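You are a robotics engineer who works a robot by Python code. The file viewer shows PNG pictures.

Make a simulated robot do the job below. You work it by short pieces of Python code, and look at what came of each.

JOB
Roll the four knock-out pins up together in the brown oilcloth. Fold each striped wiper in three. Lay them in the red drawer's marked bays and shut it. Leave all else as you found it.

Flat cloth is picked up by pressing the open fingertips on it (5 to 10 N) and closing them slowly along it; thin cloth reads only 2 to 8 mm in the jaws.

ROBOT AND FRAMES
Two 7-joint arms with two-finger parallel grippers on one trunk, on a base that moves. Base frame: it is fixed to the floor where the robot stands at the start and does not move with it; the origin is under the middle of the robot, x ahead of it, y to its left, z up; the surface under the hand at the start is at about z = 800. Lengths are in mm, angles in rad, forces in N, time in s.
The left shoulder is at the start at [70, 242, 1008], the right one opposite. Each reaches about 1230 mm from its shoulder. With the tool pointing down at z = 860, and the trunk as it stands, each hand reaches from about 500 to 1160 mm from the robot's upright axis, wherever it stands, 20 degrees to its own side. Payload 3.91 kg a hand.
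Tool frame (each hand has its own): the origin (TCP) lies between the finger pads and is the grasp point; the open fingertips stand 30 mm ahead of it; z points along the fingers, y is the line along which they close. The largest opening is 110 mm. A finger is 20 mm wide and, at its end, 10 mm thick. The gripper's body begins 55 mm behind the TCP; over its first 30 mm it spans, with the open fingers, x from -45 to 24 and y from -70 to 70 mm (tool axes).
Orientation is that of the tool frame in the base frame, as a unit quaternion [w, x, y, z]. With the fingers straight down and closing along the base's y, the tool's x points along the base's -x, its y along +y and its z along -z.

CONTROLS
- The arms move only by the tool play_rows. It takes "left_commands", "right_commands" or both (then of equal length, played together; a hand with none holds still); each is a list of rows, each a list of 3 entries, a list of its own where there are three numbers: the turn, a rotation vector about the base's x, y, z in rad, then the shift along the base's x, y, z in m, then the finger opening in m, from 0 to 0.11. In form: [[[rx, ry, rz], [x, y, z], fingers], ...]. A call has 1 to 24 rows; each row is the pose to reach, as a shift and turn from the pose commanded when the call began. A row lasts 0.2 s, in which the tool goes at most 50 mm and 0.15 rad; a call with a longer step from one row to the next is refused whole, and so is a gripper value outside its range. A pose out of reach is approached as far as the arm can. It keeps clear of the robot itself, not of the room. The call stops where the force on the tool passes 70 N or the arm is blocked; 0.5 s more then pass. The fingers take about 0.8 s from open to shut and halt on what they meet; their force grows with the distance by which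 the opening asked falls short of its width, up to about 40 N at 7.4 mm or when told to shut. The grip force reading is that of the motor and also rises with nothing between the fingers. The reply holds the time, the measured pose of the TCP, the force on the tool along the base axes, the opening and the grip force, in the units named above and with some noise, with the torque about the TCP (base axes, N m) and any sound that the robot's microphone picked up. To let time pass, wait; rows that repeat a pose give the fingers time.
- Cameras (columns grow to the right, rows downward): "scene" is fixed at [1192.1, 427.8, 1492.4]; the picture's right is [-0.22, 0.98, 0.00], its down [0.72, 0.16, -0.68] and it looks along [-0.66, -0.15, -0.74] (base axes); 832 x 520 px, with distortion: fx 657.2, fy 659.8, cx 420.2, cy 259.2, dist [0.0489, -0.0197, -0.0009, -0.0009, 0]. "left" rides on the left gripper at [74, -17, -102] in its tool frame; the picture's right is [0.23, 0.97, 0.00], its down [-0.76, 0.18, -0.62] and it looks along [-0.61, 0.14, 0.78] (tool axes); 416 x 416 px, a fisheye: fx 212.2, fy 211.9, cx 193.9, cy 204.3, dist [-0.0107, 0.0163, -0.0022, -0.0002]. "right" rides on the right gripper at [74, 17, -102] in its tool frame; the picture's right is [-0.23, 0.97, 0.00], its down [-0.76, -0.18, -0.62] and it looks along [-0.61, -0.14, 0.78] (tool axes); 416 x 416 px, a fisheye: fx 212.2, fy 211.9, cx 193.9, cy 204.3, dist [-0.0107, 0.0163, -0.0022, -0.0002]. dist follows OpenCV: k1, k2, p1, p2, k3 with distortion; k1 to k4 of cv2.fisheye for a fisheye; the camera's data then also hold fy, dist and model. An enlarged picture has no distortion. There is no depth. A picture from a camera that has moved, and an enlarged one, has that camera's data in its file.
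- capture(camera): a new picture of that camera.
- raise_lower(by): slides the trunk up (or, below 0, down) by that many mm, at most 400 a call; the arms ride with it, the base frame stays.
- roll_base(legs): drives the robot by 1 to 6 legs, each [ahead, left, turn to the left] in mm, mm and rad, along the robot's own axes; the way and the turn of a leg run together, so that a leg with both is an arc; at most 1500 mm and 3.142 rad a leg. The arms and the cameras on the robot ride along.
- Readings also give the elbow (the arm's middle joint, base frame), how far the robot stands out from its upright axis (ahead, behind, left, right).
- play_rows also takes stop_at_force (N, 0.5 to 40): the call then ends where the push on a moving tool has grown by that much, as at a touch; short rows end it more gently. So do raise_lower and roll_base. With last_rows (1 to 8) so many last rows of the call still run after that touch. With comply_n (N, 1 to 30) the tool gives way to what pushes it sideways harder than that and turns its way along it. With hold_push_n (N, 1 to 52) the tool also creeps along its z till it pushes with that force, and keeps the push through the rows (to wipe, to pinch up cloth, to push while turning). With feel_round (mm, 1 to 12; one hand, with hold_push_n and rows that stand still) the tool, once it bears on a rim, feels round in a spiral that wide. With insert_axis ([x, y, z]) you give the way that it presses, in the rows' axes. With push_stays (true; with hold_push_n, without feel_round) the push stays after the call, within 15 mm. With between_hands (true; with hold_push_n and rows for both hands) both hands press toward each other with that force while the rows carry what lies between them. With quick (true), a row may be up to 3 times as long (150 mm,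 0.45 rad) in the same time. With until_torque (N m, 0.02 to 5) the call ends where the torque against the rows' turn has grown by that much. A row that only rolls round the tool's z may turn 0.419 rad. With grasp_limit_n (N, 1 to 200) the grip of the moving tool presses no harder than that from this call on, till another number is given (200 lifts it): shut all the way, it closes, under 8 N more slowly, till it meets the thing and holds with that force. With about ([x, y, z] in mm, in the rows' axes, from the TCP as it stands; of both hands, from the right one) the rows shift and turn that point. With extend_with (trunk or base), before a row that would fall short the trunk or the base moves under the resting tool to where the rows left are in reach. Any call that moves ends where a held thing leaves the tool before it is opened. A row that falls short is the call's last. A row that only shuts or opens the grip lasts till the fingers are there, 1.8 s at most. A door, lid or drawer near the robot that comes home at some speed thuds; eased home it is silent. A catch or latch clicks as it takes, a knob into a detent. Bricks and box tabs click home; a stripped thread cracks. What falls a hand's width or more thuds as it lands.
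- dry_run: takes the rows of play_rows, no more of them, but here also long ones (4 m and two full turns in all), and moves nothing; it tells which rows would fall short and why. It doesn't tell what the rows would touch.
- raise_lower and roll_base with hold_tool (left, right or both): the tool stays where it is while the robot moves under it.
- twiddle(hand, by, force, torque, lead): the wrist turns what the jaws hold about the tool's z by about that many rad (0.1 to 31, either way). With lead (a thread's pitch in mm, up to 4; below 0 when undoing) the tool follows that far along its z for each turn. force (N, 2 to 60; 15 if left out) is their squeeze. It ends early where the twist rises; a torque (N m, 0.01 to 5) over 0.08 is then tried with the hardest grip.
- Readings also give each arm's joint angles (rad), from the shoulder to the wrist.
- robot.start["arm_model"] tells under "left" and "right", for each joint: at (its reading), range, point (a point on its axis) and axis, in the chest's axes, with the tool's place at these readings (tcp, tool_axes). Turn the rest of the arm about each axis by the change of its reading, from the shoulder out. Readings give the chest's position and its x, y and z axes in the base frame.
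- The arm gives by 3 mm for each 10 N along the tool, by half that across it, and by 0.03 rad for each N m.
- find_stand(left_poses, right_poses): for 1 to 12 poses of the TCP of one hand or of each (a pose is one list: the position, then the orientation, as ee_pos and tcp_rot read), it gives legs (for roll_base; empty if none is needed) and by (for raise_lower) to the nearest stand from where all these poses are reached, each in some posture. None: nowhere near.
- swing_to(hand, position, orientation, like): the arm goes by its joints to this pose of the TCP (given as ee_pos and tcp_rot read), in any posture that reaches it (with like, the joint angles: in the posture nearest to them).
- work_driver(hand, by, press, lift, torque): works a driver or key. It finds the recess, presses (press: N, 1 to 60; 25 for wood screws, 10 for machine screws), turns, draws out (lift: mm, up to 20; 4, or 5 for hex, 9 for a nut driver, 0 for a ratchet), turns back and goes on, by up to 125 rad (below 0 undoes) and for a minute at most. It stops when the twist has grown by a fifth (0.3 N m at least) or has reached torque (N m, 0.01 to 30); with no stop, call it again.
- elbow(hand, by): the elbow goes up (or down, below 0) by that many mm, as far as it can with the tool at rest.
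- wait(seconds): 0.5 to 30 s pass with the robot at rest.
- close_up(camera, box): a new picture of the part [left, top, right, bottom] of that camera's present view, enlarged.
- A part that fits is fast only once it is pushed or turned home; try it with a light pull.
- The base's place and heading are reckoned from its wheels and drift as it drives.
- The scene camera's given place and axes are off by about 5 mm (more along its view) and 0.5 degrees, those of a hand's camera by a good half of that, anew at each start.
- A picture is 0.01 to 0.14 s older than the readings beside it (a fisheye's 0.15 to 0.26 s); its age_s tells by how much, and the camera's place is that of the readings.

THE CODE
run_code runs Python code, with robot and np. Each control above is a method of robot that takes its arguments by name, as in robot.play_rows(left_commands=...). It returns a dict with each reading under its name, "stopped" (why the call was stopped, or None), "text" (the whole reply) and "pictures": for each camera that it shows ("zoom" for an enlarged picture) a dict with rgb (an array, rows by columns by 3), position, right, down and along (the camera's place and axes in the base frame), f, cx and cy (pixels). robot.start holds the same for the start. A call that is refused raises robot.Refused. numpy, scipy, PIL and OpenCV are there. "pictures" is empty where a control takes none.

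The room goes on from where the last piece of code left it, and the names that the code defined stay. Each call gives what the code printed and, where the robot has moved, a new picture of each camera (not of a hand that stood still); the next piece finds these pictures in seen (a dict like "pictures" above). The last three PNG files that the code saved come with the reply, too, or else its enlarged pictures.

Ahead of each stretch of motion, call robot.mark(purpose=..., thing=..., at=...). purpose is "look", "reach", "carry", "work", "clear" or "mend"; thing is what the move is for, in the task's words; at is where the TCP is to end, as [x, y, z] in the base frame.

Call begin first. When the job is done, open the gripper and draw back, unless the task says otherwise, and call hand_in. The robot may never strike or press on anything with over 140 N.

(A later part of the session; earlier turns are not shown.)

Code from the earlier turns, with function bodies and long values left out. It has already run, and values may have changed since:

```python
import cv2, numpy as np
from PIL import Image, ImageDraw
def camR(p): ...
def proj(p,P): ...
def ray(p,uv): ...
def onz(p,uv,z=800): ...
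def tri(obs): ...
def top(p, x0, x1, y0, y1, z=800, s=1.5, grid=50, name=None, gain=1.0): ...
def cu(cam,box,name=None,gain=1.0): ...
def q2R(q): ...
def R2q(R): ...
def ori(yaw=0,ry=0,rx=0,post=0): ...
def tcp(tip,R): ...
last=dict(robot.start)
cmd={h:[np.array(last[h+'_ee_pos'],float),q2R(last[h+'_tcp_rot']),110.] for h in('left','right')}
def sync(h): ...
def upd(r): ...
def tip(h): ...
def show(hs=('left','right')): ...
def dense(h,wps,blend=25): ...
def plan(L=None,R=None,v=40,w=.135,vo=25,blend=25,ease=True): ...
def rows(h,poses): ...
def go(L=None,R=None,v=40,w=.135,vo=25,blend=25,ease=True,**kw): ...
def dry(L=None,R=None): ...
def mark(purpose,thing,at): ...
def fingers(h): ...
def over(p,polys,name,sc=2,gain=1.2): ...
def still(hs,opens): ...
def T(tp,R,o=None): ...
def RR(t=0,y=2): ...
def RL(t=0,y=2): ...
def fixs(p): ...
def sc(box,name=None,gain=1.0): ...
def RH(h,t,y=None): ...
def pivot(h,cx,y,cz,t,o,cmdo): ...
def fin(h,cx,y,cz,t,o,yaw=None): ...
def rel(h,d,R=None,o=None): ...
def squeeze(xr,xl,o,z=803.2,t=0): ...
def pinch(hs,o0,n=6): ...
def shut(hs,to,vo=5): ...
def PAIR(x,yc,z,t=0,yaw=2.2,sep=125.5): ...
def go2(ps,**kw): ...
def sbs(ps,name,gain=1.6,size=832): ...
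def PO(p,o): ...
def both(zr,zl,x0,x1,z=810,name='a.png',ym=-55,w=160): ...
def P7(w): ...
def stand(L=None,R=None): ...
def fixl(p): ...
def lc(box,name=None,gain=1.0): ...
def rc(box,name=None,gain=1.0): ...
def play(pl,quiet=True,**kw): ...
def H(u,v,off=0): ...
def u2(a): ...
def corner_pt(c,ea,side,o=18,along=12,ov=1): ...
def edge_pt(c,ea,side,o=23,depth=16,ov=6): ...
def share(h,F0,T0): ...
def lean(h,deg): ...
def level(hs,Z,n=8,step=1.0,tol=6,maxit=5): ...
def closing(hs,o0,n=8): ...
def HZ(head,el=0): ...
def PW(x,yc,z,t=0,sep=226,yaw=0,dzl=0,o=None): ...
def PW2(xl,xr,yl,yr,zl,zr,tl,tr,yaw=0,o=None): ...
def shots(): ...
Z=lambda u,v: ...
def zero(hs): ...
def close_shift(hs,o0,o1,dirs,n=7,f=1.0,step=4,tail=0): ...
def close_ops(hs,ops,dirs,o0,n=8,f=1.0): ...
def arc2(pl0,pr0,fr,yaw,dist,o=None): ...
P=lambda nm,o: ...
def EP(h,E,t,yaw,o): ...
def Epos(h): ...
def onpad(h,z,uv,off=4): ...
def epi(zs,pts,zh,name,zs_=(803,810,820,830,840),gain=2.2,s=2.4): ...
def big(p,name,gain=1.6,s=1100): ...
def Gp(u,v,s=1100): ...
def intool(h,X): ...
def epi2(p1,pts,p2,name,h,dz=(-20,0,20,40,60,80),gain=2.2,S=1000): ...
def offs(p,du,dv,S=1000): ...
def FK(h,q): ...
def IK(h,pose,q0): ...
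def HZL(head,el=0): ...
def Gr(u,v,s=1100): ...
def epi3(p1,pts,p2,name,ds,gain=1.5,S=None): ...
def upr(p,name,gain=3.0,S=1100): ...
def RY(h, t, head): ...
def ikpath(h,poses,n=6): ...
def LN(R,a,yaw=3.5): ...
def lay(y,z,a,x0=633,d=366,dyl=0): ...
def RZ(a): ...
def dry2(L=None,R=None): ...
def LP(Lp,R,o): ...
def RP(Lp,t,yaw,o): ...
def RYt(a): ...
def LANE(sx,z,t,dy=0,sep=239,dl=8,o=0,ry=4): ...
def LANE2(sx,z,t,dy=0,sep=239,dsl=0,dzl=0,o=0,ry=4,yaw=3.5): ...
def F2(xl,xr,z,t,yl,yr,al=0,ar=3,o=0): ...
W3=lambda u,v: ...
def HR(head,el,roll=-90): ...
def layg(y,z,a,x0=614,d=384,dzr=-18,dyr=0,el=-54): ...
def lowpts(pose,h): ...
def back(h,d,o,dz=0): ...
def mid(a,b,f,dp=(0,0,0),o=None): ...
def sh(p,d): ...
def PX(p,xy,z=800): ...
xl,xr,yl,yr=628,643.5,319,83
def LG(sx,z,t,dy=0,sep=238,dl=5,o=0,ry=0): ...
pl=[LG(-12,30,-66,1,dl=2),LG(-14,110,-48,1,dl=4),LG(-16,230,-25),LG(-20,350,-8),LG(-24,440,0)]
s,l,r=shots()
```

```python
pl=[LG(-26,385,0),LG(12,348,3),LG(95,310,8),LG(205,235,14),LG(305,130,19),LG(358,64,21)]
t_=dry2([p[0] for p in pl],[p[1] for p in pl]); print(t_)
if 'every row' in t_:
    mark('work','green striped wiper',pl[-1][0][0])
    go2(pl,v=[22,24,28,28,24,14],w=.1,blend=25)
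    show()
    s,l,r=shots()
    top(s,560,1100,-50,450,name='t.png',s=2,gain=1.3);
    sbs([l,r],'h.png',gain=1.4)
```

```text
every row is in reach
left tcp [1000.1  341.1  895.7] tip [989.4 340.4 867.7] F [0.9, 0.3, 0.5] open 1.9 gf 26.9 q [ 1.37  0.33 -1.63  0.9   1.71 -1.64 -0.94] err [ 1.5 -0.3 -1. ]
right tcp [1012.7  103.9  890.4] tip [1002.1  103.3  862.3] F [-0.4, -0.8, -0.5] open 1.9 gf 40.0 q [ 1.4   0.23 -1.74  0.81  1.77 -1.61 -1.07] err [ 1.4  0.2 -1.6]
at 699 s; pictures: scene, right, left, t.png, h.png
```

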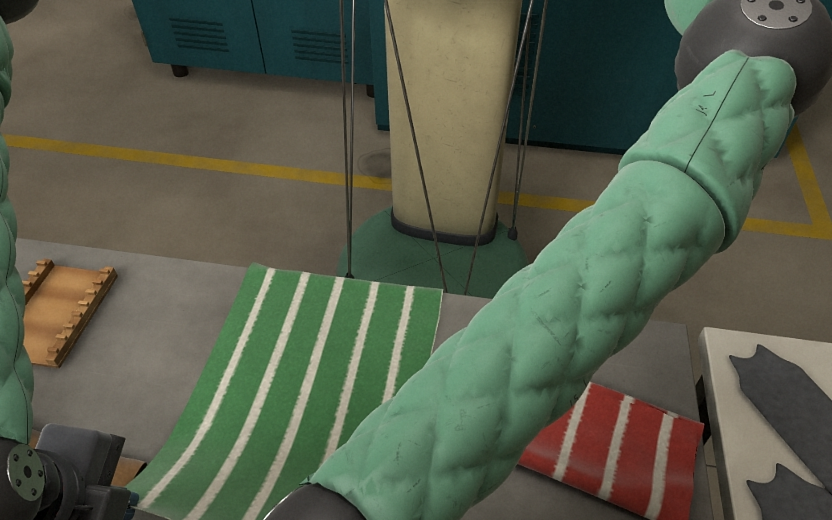

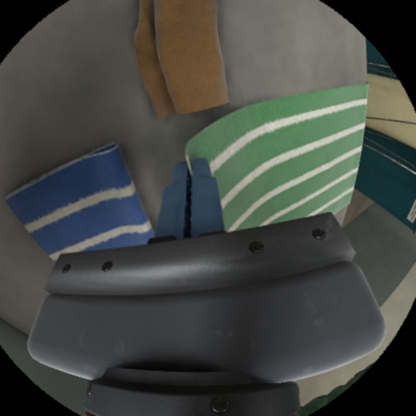

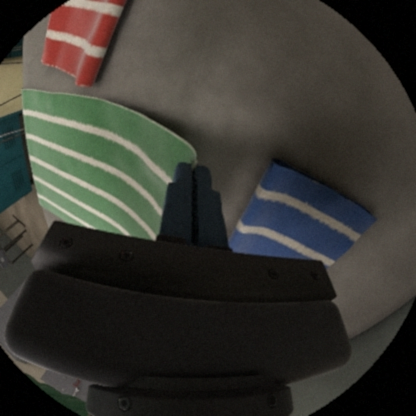

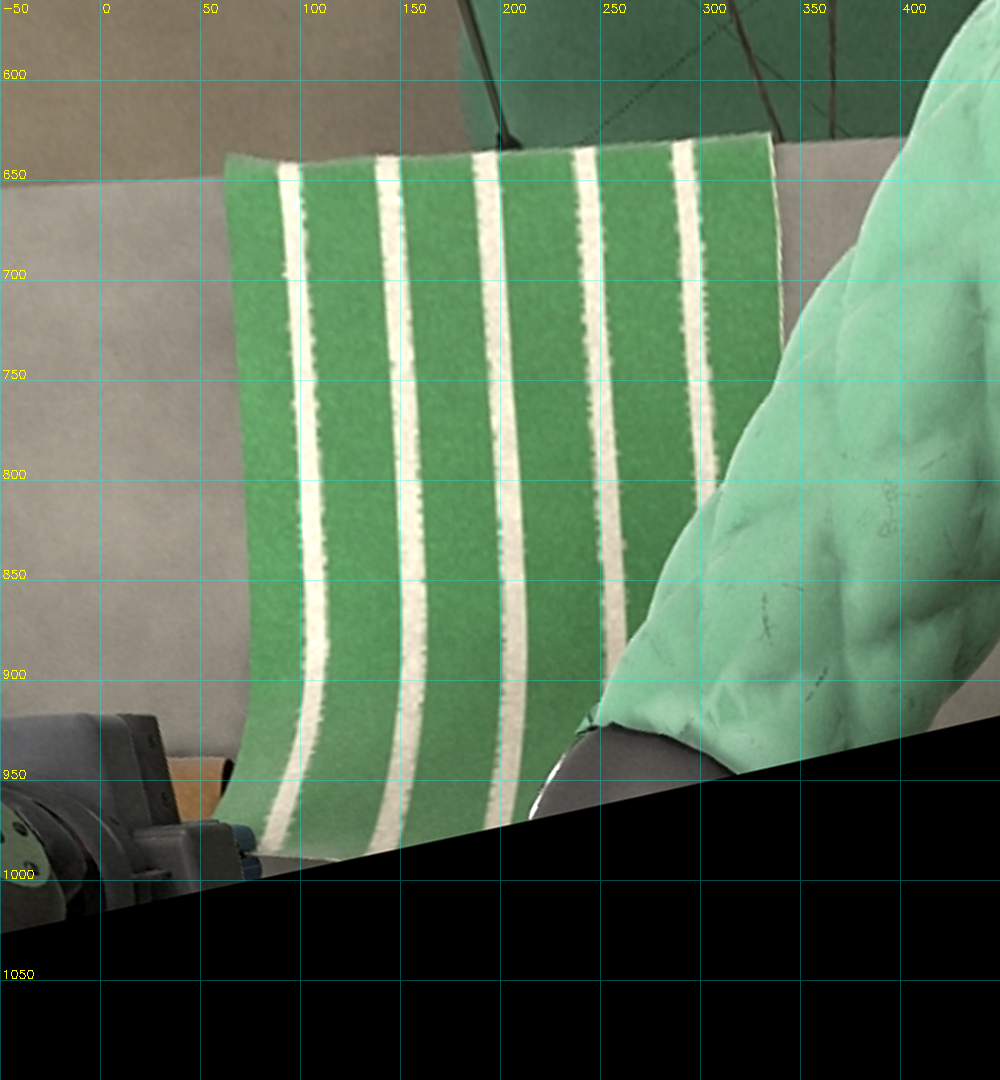

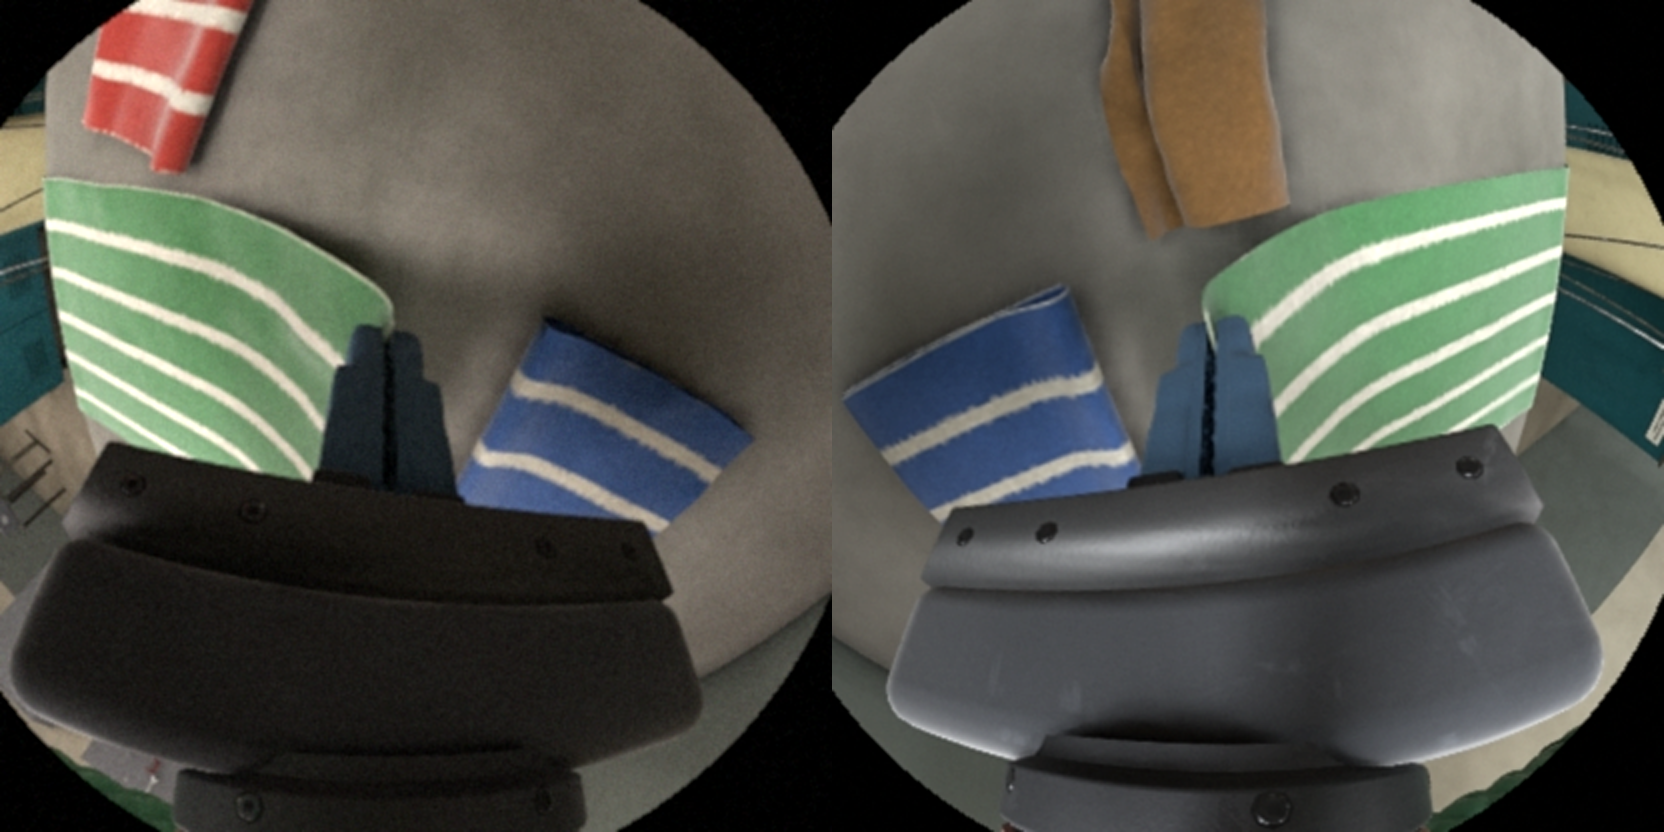

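```python
sc([235,245,345,305],'a.png',1.3); sc([350,260,460,320],'b.png',1.3)
a=lc([5,70,65,130],None); b=rc([335,65,395,125],None); sbs([a,b],'c.png',1.5,600)
```

```text
at 700 s; pictures: a.png, b.png, c.png
```

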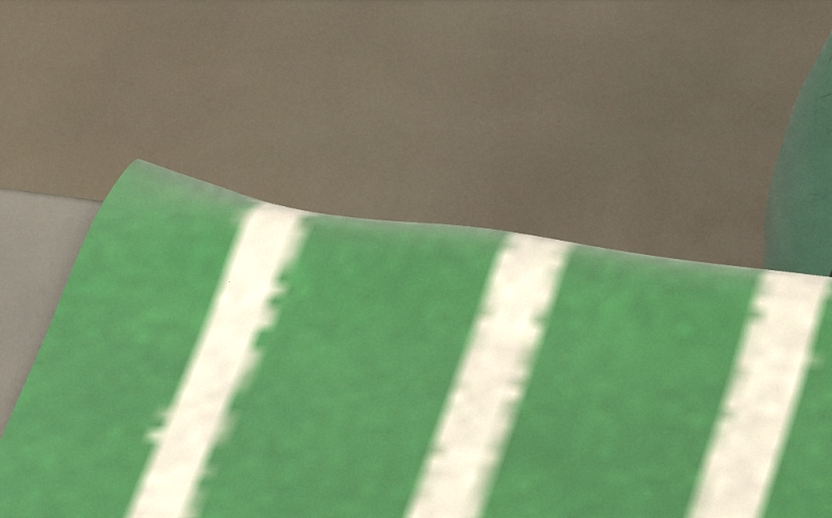

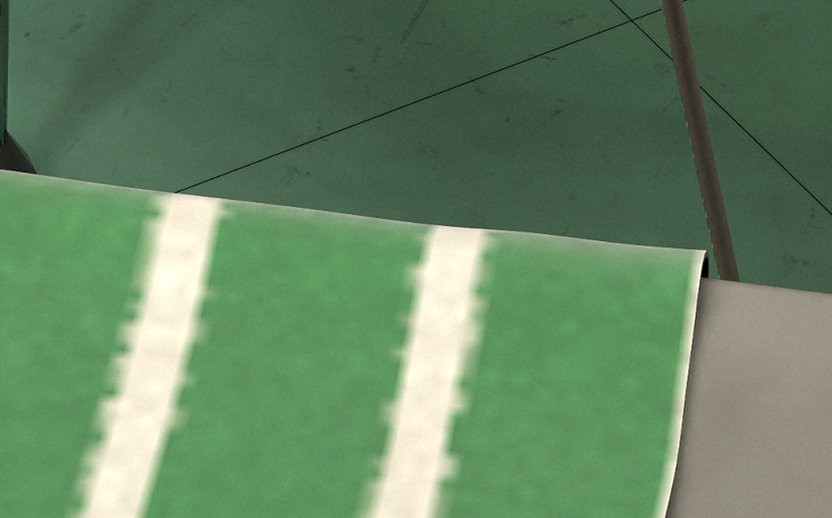

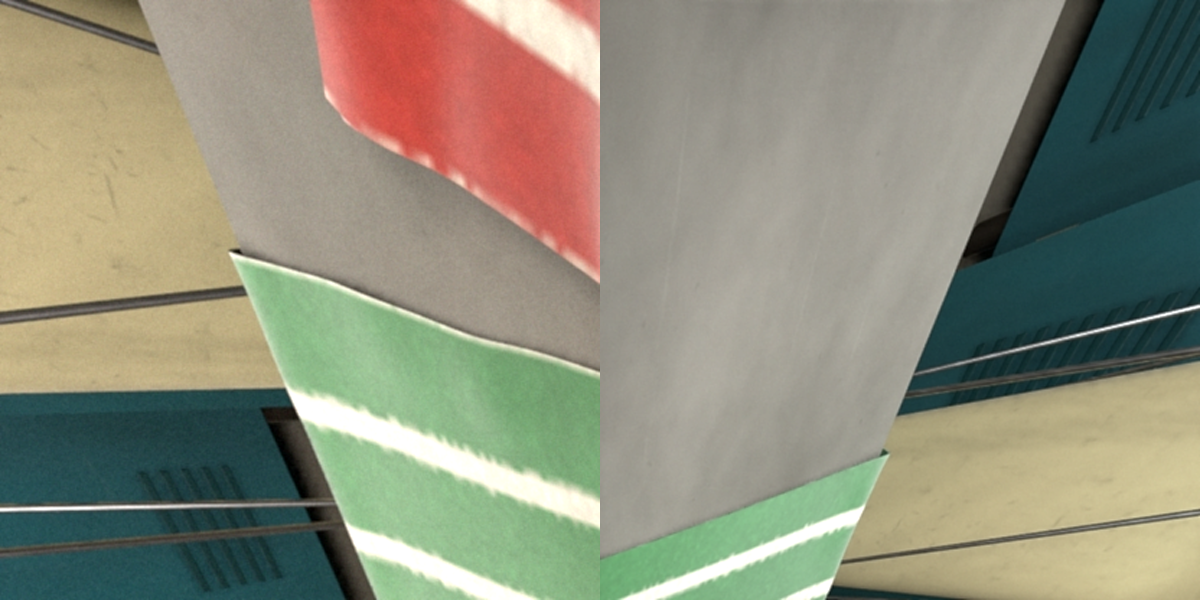

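```python
p=LG(367,62,21)
mark('work','green striped wiper',p[0][0])
go2([p],v=5)
s,l,r=shots()
top(s,580,720,20,400,name='t.png',s=3,gain=1.3);
sc([235,245,345,305],'a.png',1.3); sc([350,260,460,320],'b.png',1.3);
```

```text
at 701 s; pictures: scene, right, left, t.png, a.png, b.png
```

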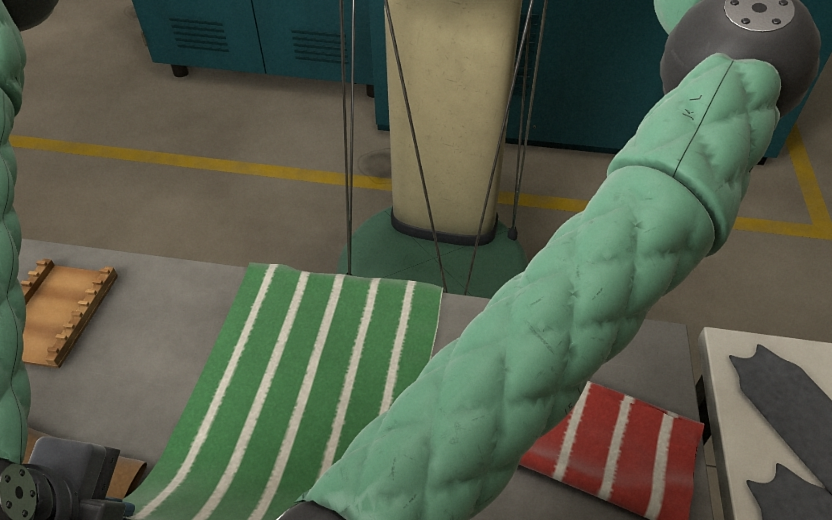

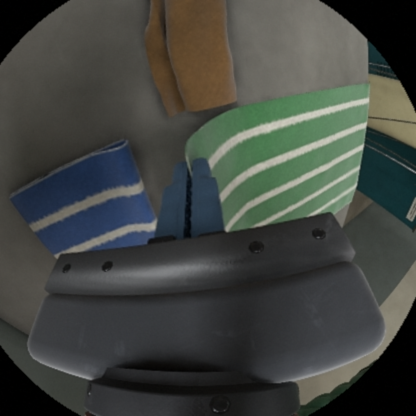

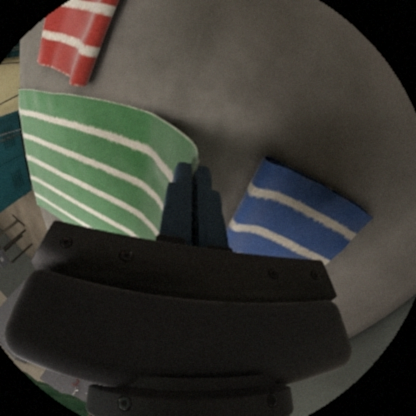

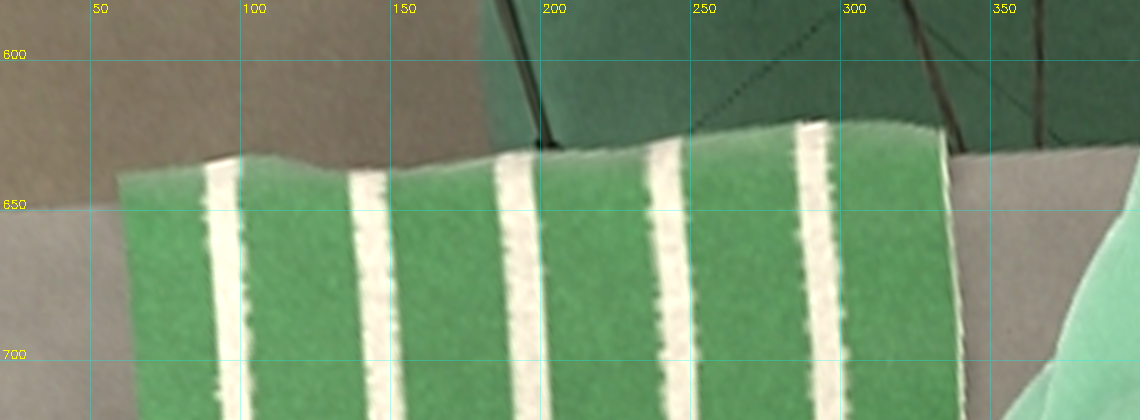

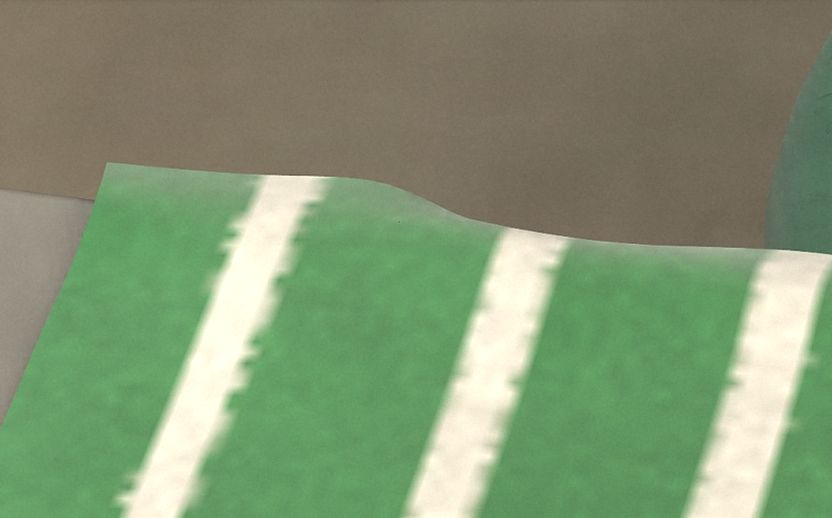

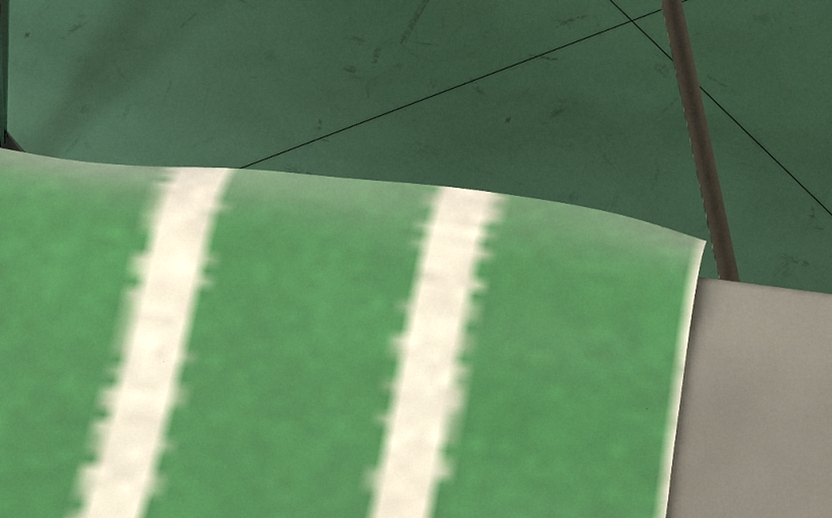

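```python
pl=[LG(370,63,21),LG(336,92,15),LG(285,116,0),LG(232,108,-18),LG(188,70,-35),LG(164,36,-45),LG(158,22,-48)]
t_=dry2([p[0] for p in pl],[p[1] for p in pl]); print(t_)
print(lowpts(pl[-1][0],'left'),lowpts(pl[-1][1],'right'))
if 'every row' in t_:
    mark('work','green striped wiper',pl[-1][0][0])
    go2(pl,v=[4,16,22,22,20,14,8],w=.09,blend=[2,20,20,20,15,8,0] if False else 12)
    show()
    s,l,r=shots()
    top(s,560,1000,-20,450,name='t.png',s=2.2,gain=1.3);
    sbs([l,r],'h.png',gain=1.4)
```

```text
every row is in reach
[[775.0, 338.0, 818.0], [777.0, 318.0, 818.0], [671.0, 345.0, 830.0]] [[795.0, 80.0, 815.0], [794.0, 100.0, 815.0], [688.0, 129.0, 827.0]]
left tcp [761.6 327.3 844.8] tip [783.9 328.7 824.7] F [0.1, 0.3, 0.1] open 1.9 gf 27.5 q [ 1.25  0.72 -1.88  2.04  0.2  -1.3   0.22] err [ 1.1  0.5 -0.6]
right tcp [780.4  89.  840.9] tip [802.6  90.4 820.8] F [0.5, -0.7, 0.3] open 1.9 gf 39.7 q [ 1.3   0.71 -1.94  2.    0.2  -1.17  0.17] err [ 1.7 -0.5 -1.2]
at 706 s; pictures: scene, right, left, t.png, h.png
```

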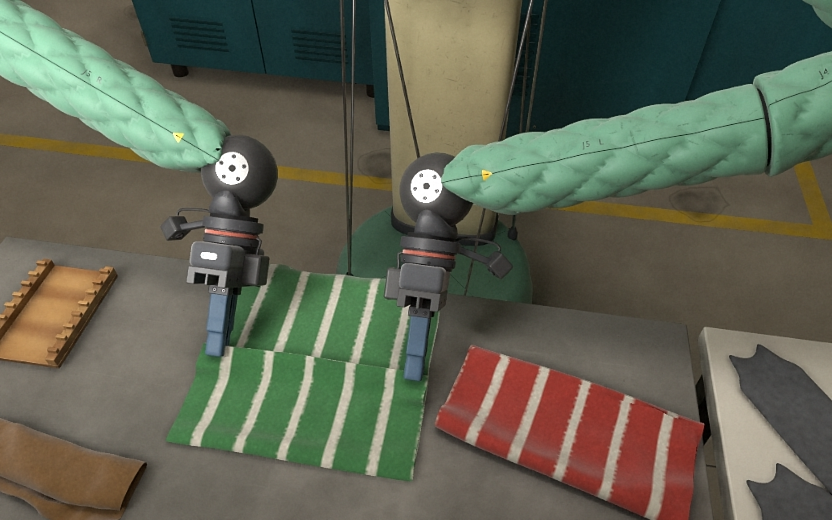

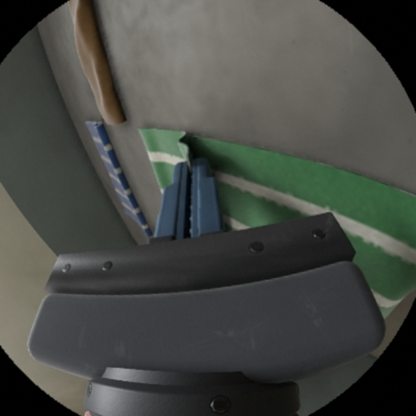

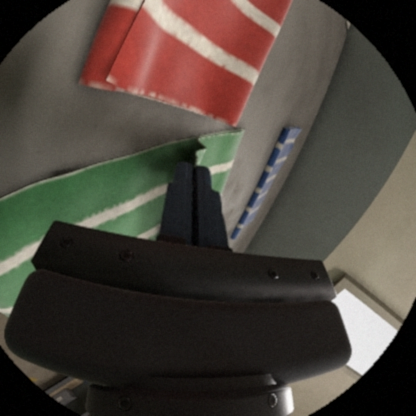

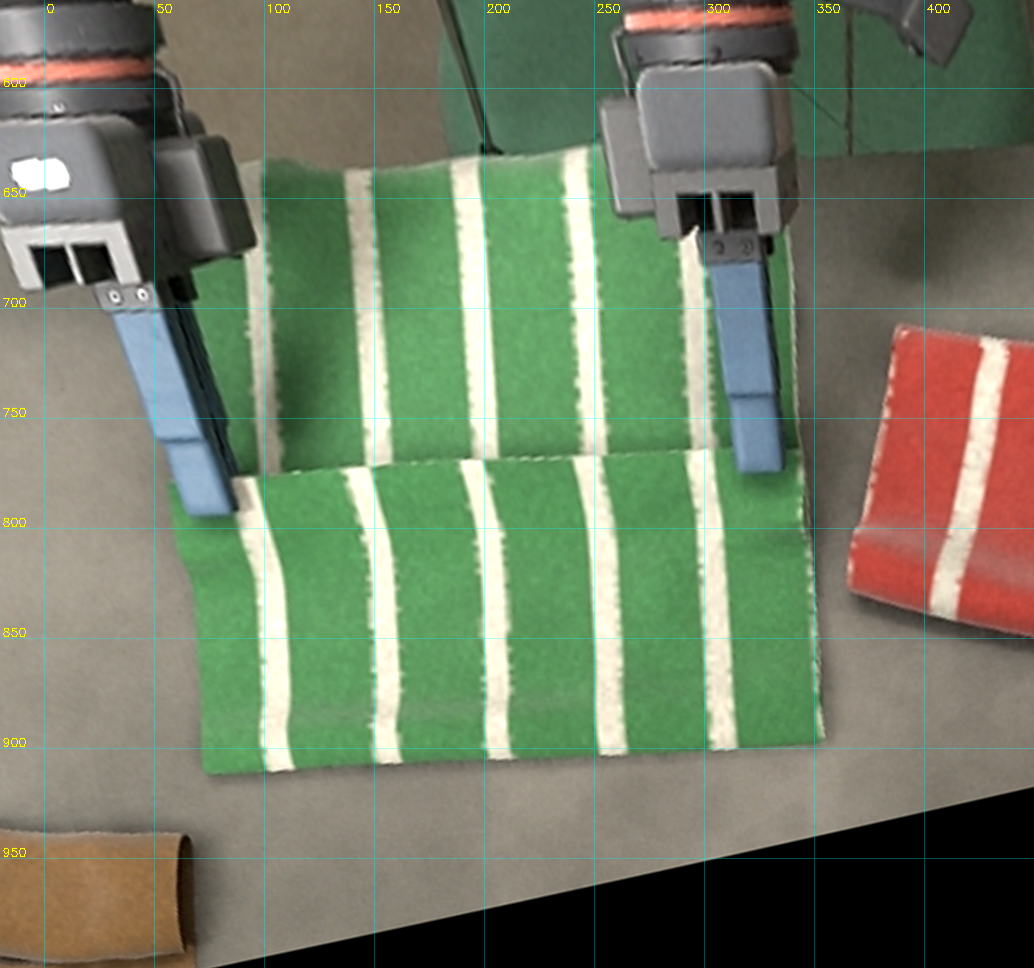

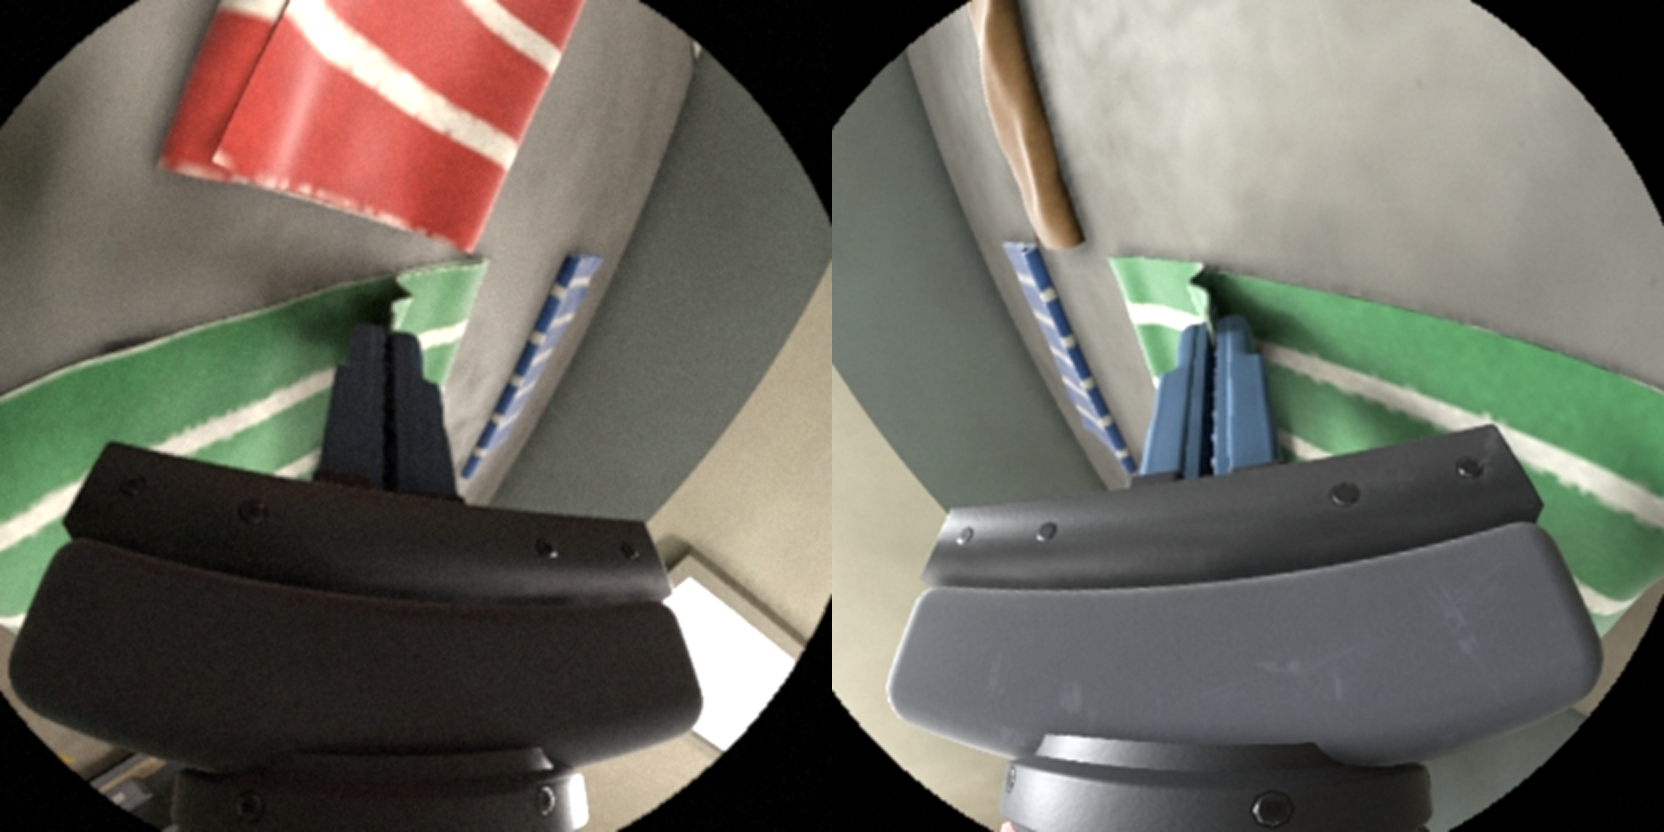

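```python
L0=back('left',2,12); R0=back('right',2,12); L1=back('left',30,14); R1=back('right',30,14)
xl,xr,yl,yr=628,644,314,78
Lp_=[L0,L1,T([700,322,862],RL(-58,1),24),EP('left',[xl-14,yl,858],-68,-2,34),EP('left',[xl-26,yl,832],-70,-2,34)]
Rp_=[R0,R1,T([715,84,860],RR(-58,4),24),EP('right',[xr-14,yr,858],-68,4,34),EP('right',[xr-26,yr,832],-70,4,34)]
t_=dry2(Lp_,Rp_); print(t_)
for a,b in zip(Lp_,Rp_): print(lowpts(a,'left')[:2],lowpts(b,'right')[:2])
if 'every row' in t_:
    mark('clear','green striped wiper',L1[0])
    go(L=Lp_[:2],R=Rp_[:2],v=14,vo=5,blend=3)
    mark('reach','green striped wiper',Lp_[-1][0])
    go(L=Lp_[2:],R=Rp_[2:],v=28,blend=15)
    show()
    s,l,r=shots()
    top(s,560,1000,-20,450,name='t.png',s=2.2,gain=1.3);
    lc([130,95,260,225],'a.png',1.4); rc([130,90,260,220],'b.png',1.4);
```

```text
every row is in reach
[[770.0, 337.0, 815.0], [771.0, 317.0, 815.0]] [[789.0, 80.0, 811.0], [788.0, 100.0, 811.0]]
[[749.0, 336.0, 833.0], [750.0, 316.0, 833.0]] [[768.0, 79.0, 829.0], [767.0, 99.0, 829.0]]
[[688.0, 332.0, 843.0], [689.0, 312.0, 843.0]] [[704.0, 73.0, 841.0], [703.0, 93.0, 841.0]]
[[501.0, 273.0, 809.0], [504.0, 342.0, 809.0]] [[516.0, 115.0, 809.0], [521.0, 46.0, 809.0]]
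[[491.0, 273.0, 779.0], [493.0, 342.0, 779.0]] [[505.0, 115.0, 779.0], [510.0, 46.0, 779.0]]
left tcp [568.2 315.  826.3] tip [596.4 313.9 816. ] F [0.2, 1.0, 0.0] open 32.9 gf 0.0 q [ 1.04  0.72 -2.1   2.27 -0.52 -1.65  0.37] err [ 0.2 -0.2  0. ]
right tcp [584.3  75.6 826.1] tip [612.4  77.6 815.8] F [0.7, -0.1, 1.1] open 32.9 gf 0.0 q [ 1.07  0.76 -2.1   2.26 -0.53 -1.58  0.38] err [ 0.2 -0.  -0.2]
at 711 s; pictures: scene, right, left, t.png, a.png, b.png
```

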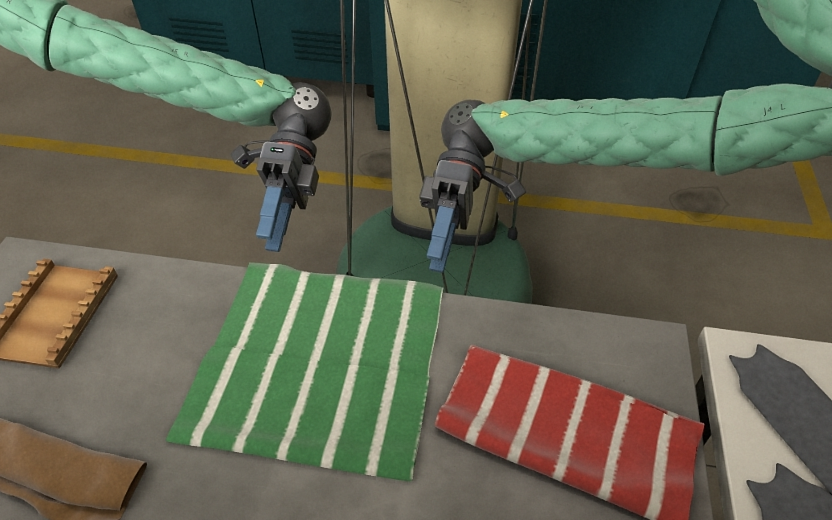

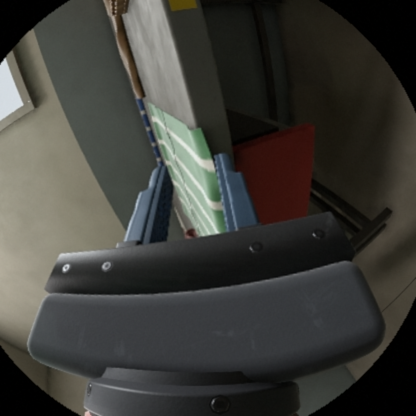

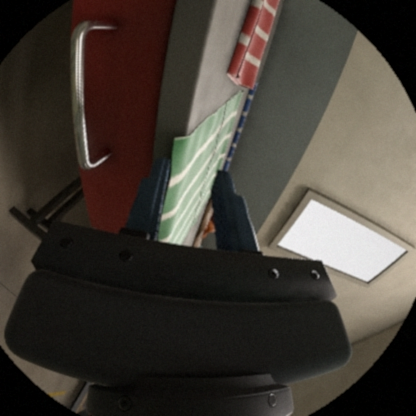

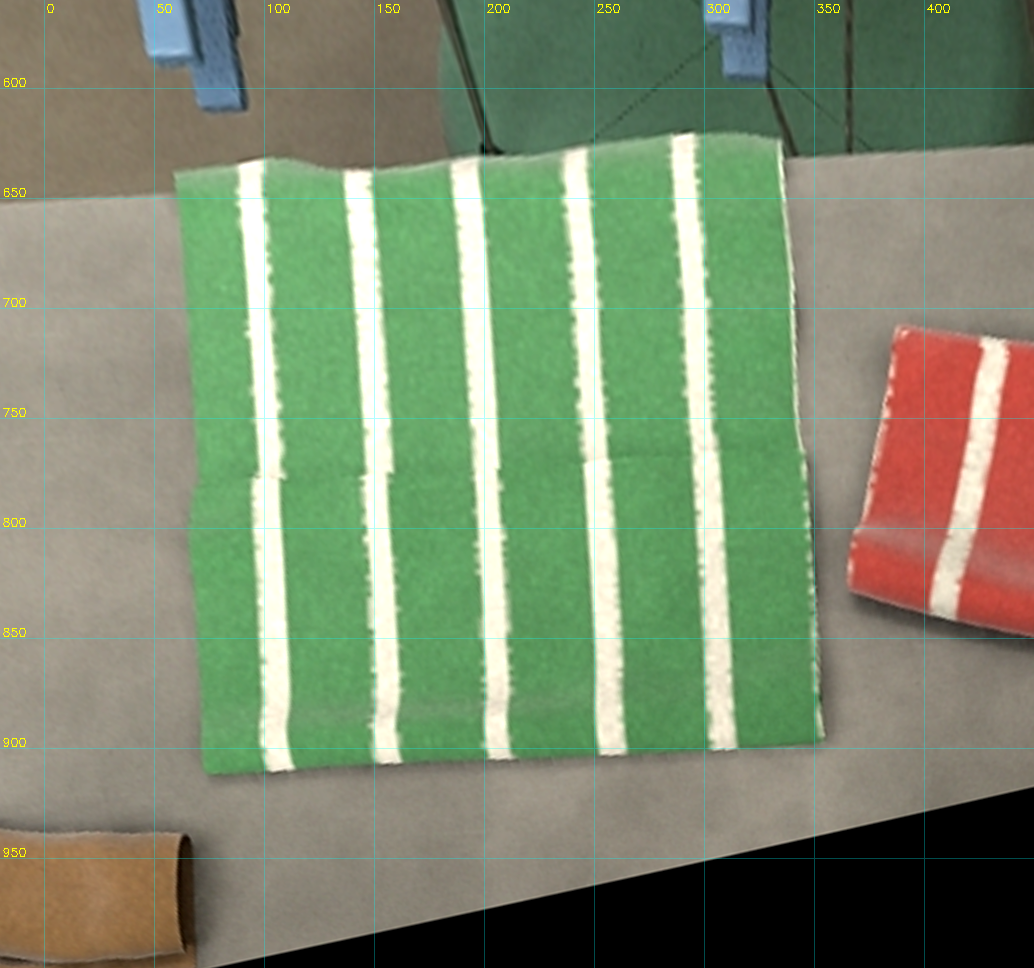

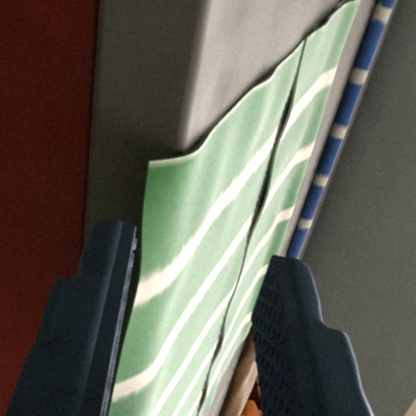

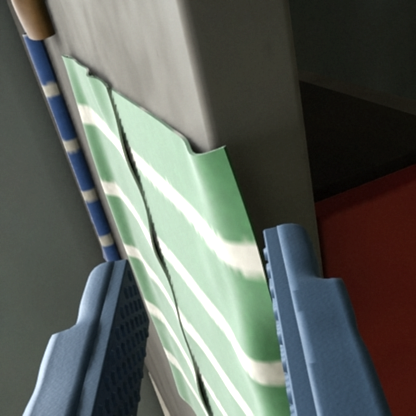

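```python
zl=lc([130,95,260,225]); zr=rc([130,90,260,220])
print('L',tri([(s,PX(s,(623,335))),(zl,(149,161))]))
print('R',tri([(s,PX(s,(638,59.5))),(zr,(225,147))]))
print('R stripe',tri([(s,PX(s,(632.5,93.5))),(zr,(257,262))]))
print('L stripe',tri([(s,PX(s,(620.5,290))),(zl,(137,295))]))
```

```text
L (array([613.722, 330.465, 791.128]), [3.6, 3.6])
R (array([636.105,  57.826, 797.397]), [0.4, 0.4])
R stripe (array([629.898,  91.549, 796.416]), [0.4, 0.4])
L stripe (array([613.762, 286.571, 794.475]), [2.7, 2.7])
at 711 s; pictures: 1133_zoom.png, 1134_zoom.png
```

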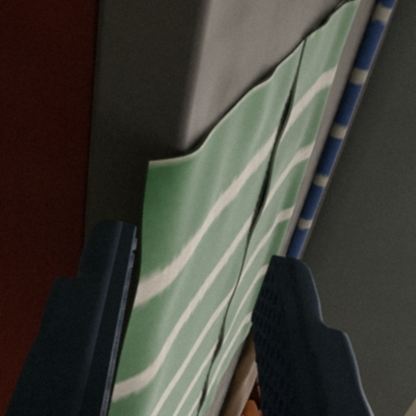

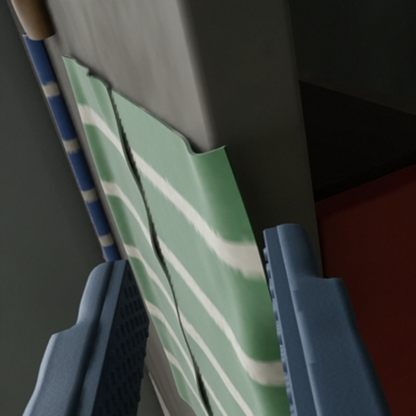

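```python
xl,xr,yl,yr=628,644,312.5,76
La=[EP('left',[xl-14,yl,810],-73,-2,34),EP('left',[xl-2,yl,804],-74,-2,34)]
Ra=[EP('right',[xr-14,yr,810],-73,4,34),EP('right',[xr-1.5,yr,804.5],-74,4,34)]
mark('reach','green striped wiper',La[-1][0])
go(L=La,R=Ra,v=12,blend=8)
s,l,r=shots(); a=lc([130,105,260,235]); b=rc([130,100,260,230])
show()
if not last['stopped']:
    go(L=[EP('left',[xl-2,yl,804],-74,-2,0)],R=[EP('right',[xr-1.5,yr,804.5],-74,4,0)],v=12,vo=7,ease=False)
    show()
    s,l,r=shots(); c=lc([130,105,260,235]); d=rc([130,100,260,230])
    sbs([a,b,c,d],'h.png',1.4,416)
    top(s,560,760,20,400,name='t.png',s=3,gain=1.3);
```

```text
left tcp [593.4 313.8 795.7] tip [622.2 312.8 787.4] F [0.4, 0.8, 0.1] open 32.9 gf 0.1 q [ 1.03  0.7  -2.1   2.17 -0.59 -1.63  0.41] err [ 0.9  0.1 -0.2]
right tcp [609.1  74.  796. ] tip [637.9  76.  787.8] F [0.9, -0.3, 1.3] open 32.9 gf 0.1 q [ 1.05  0.74 -2.11  2.16 -0.61 -1.56  0.43] err [ 0.   0.3 -0.4]
left tcp [597.8 313.  812. ] tip [626.6 312.  803.7] F [0.1, 0.6, 0.2] open 1.9 gf 26.7 q [ 1.04  0.7  -2.09  2.2  -0.58 -1.63  0.39] err [ 0.6 -0.5 -0.3]
right tcp [614.8  73.1 812.6] tip [643.5  75.1 804.2] F [0.9, -0.1, 1.0] open 1.9 gf 35.9 q [ 1.07  0.75 -2.1   2.19 -0.58 -1.55  0.41] err [ 1.1 -0.9 -0.2]
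at 713 s; pictures: scene, right, left, h.png, t.png
```

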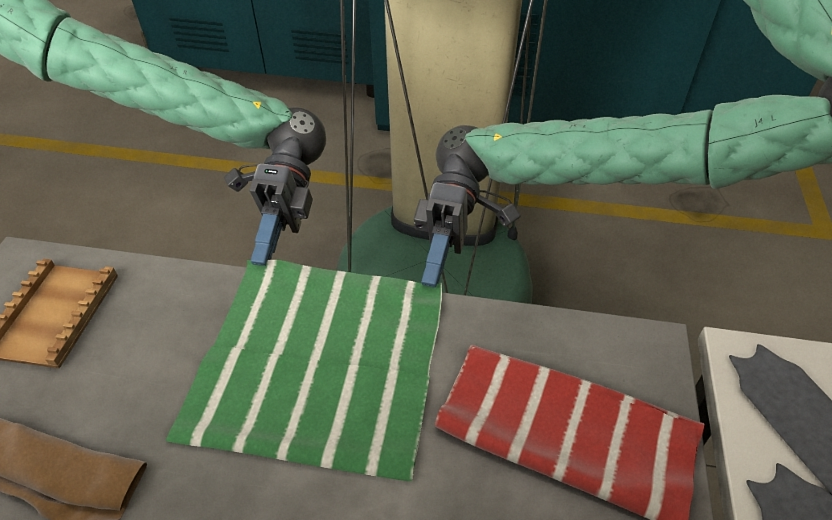

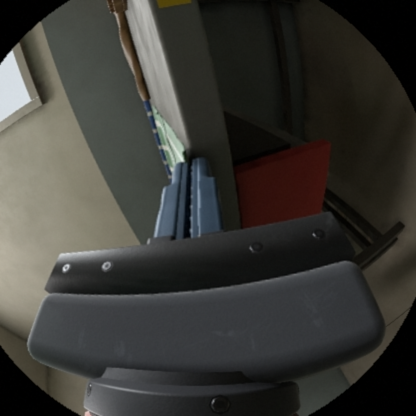

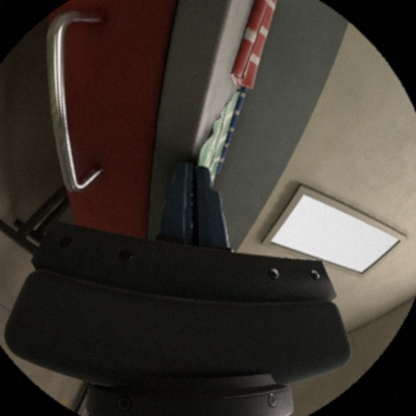

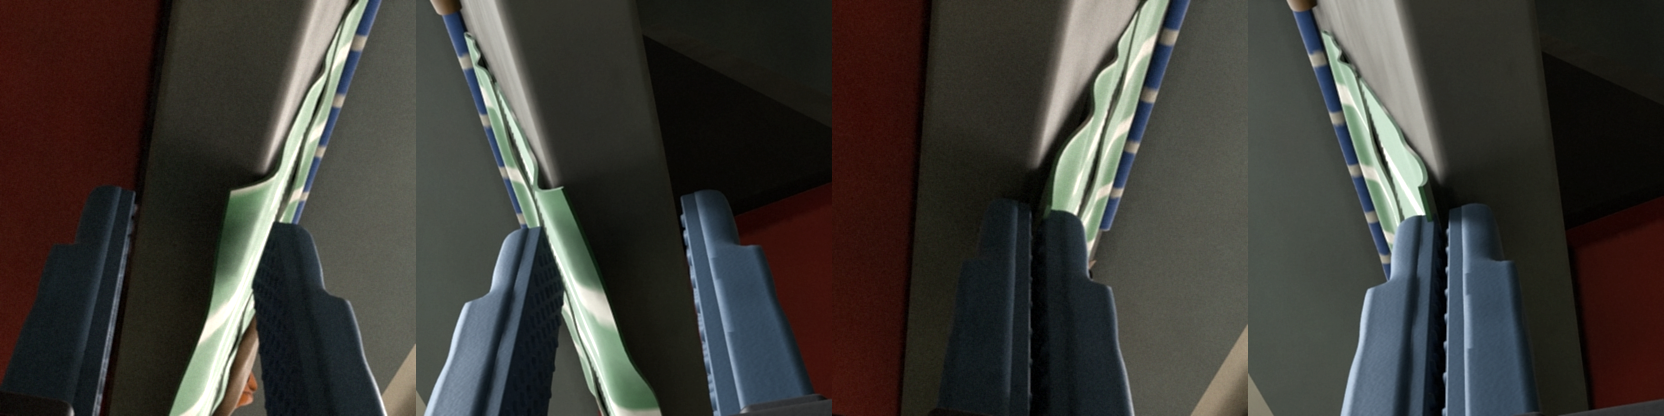

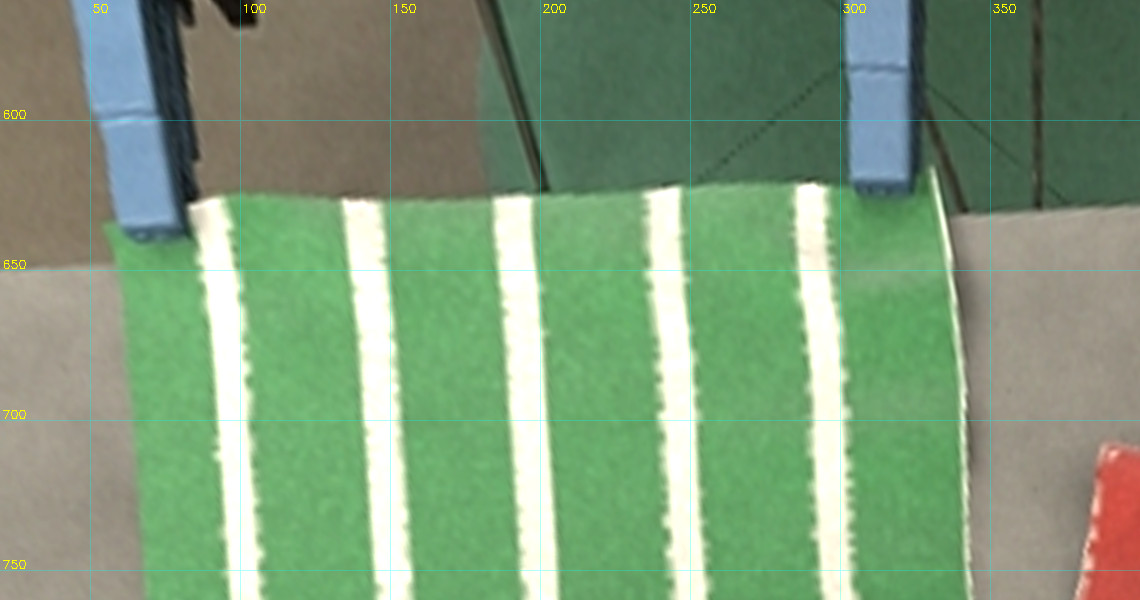

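```python
def LH(sx,z,t,dy=-6,o=0): return LANE(sx,z,t,dy,237.5,0,o,5)
pl=[LH(7,40,-60),LH(36,84,-40),LH(86,115,-15),LH(140,121,8),LH(195,100,28,-5),LH(231,62,42,-5),LH(244,31,46,-5)]
t_=dry2([p[0] for p in pl],[p[1] for p in pl]); print(t_)
print(lowpts(pl[-1][0],'left'),lowpts(pl[-1][1],'right'))
print(np.round(LH(-2,4,-74)[0][0]),np.round(cmd['left'][0]),np.degrees((LH(-2,4,-74)[0][1].inv()*cmd['left'][1]).magnitude()))
if 'every row' in t_:
    mark('work','green striped wiper',pl[-1][0][0])
    go2(pl,v=[14,20,22,22,20,16,10],w=.1,blend=15)
    show()
    s,l,r=shots()
    top(s,660,1000,-20,450,name='t.png',s=2.2,gain=1.3);
    sbs([l,r],'h.png',gain=1.4)
```

```text
every row is in reach
[[880.0, 319.0, 823.0], [880.0, 339.0, 824.0], [982.0, 283.0, 837.0]] [[895.0, 82.0, 824.0], [893.0, 102.0, 824.0], [880.0, 101.0, 838.0]]
[599. 308. 812.] [597. 314. 812.] 10.397977378060805
left tcp [894.8 327.4 850.8] tip [873.2 328.7 830. ] F [0.8, -0.2, 0.7] open 1.9 gf 25.8 q [ 1.29  0.31 -1.68  0.93  1.9  -1.92 -0.89] err [ 0.6  0.3 -1. ]
right tcp [909.5  92.6 851.6] tip [888.1  91.2 830.6] F [-0.4, -0.3, -0.2] open 1.9 gf 36.1 q [ 1.34  0.26 -1.79  0.86  1.98 -1.89 -1.02] err [ 0.9 -0.1 -0.2]
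at 719 s; pictures: scene, right, left, t.png, h.png
```

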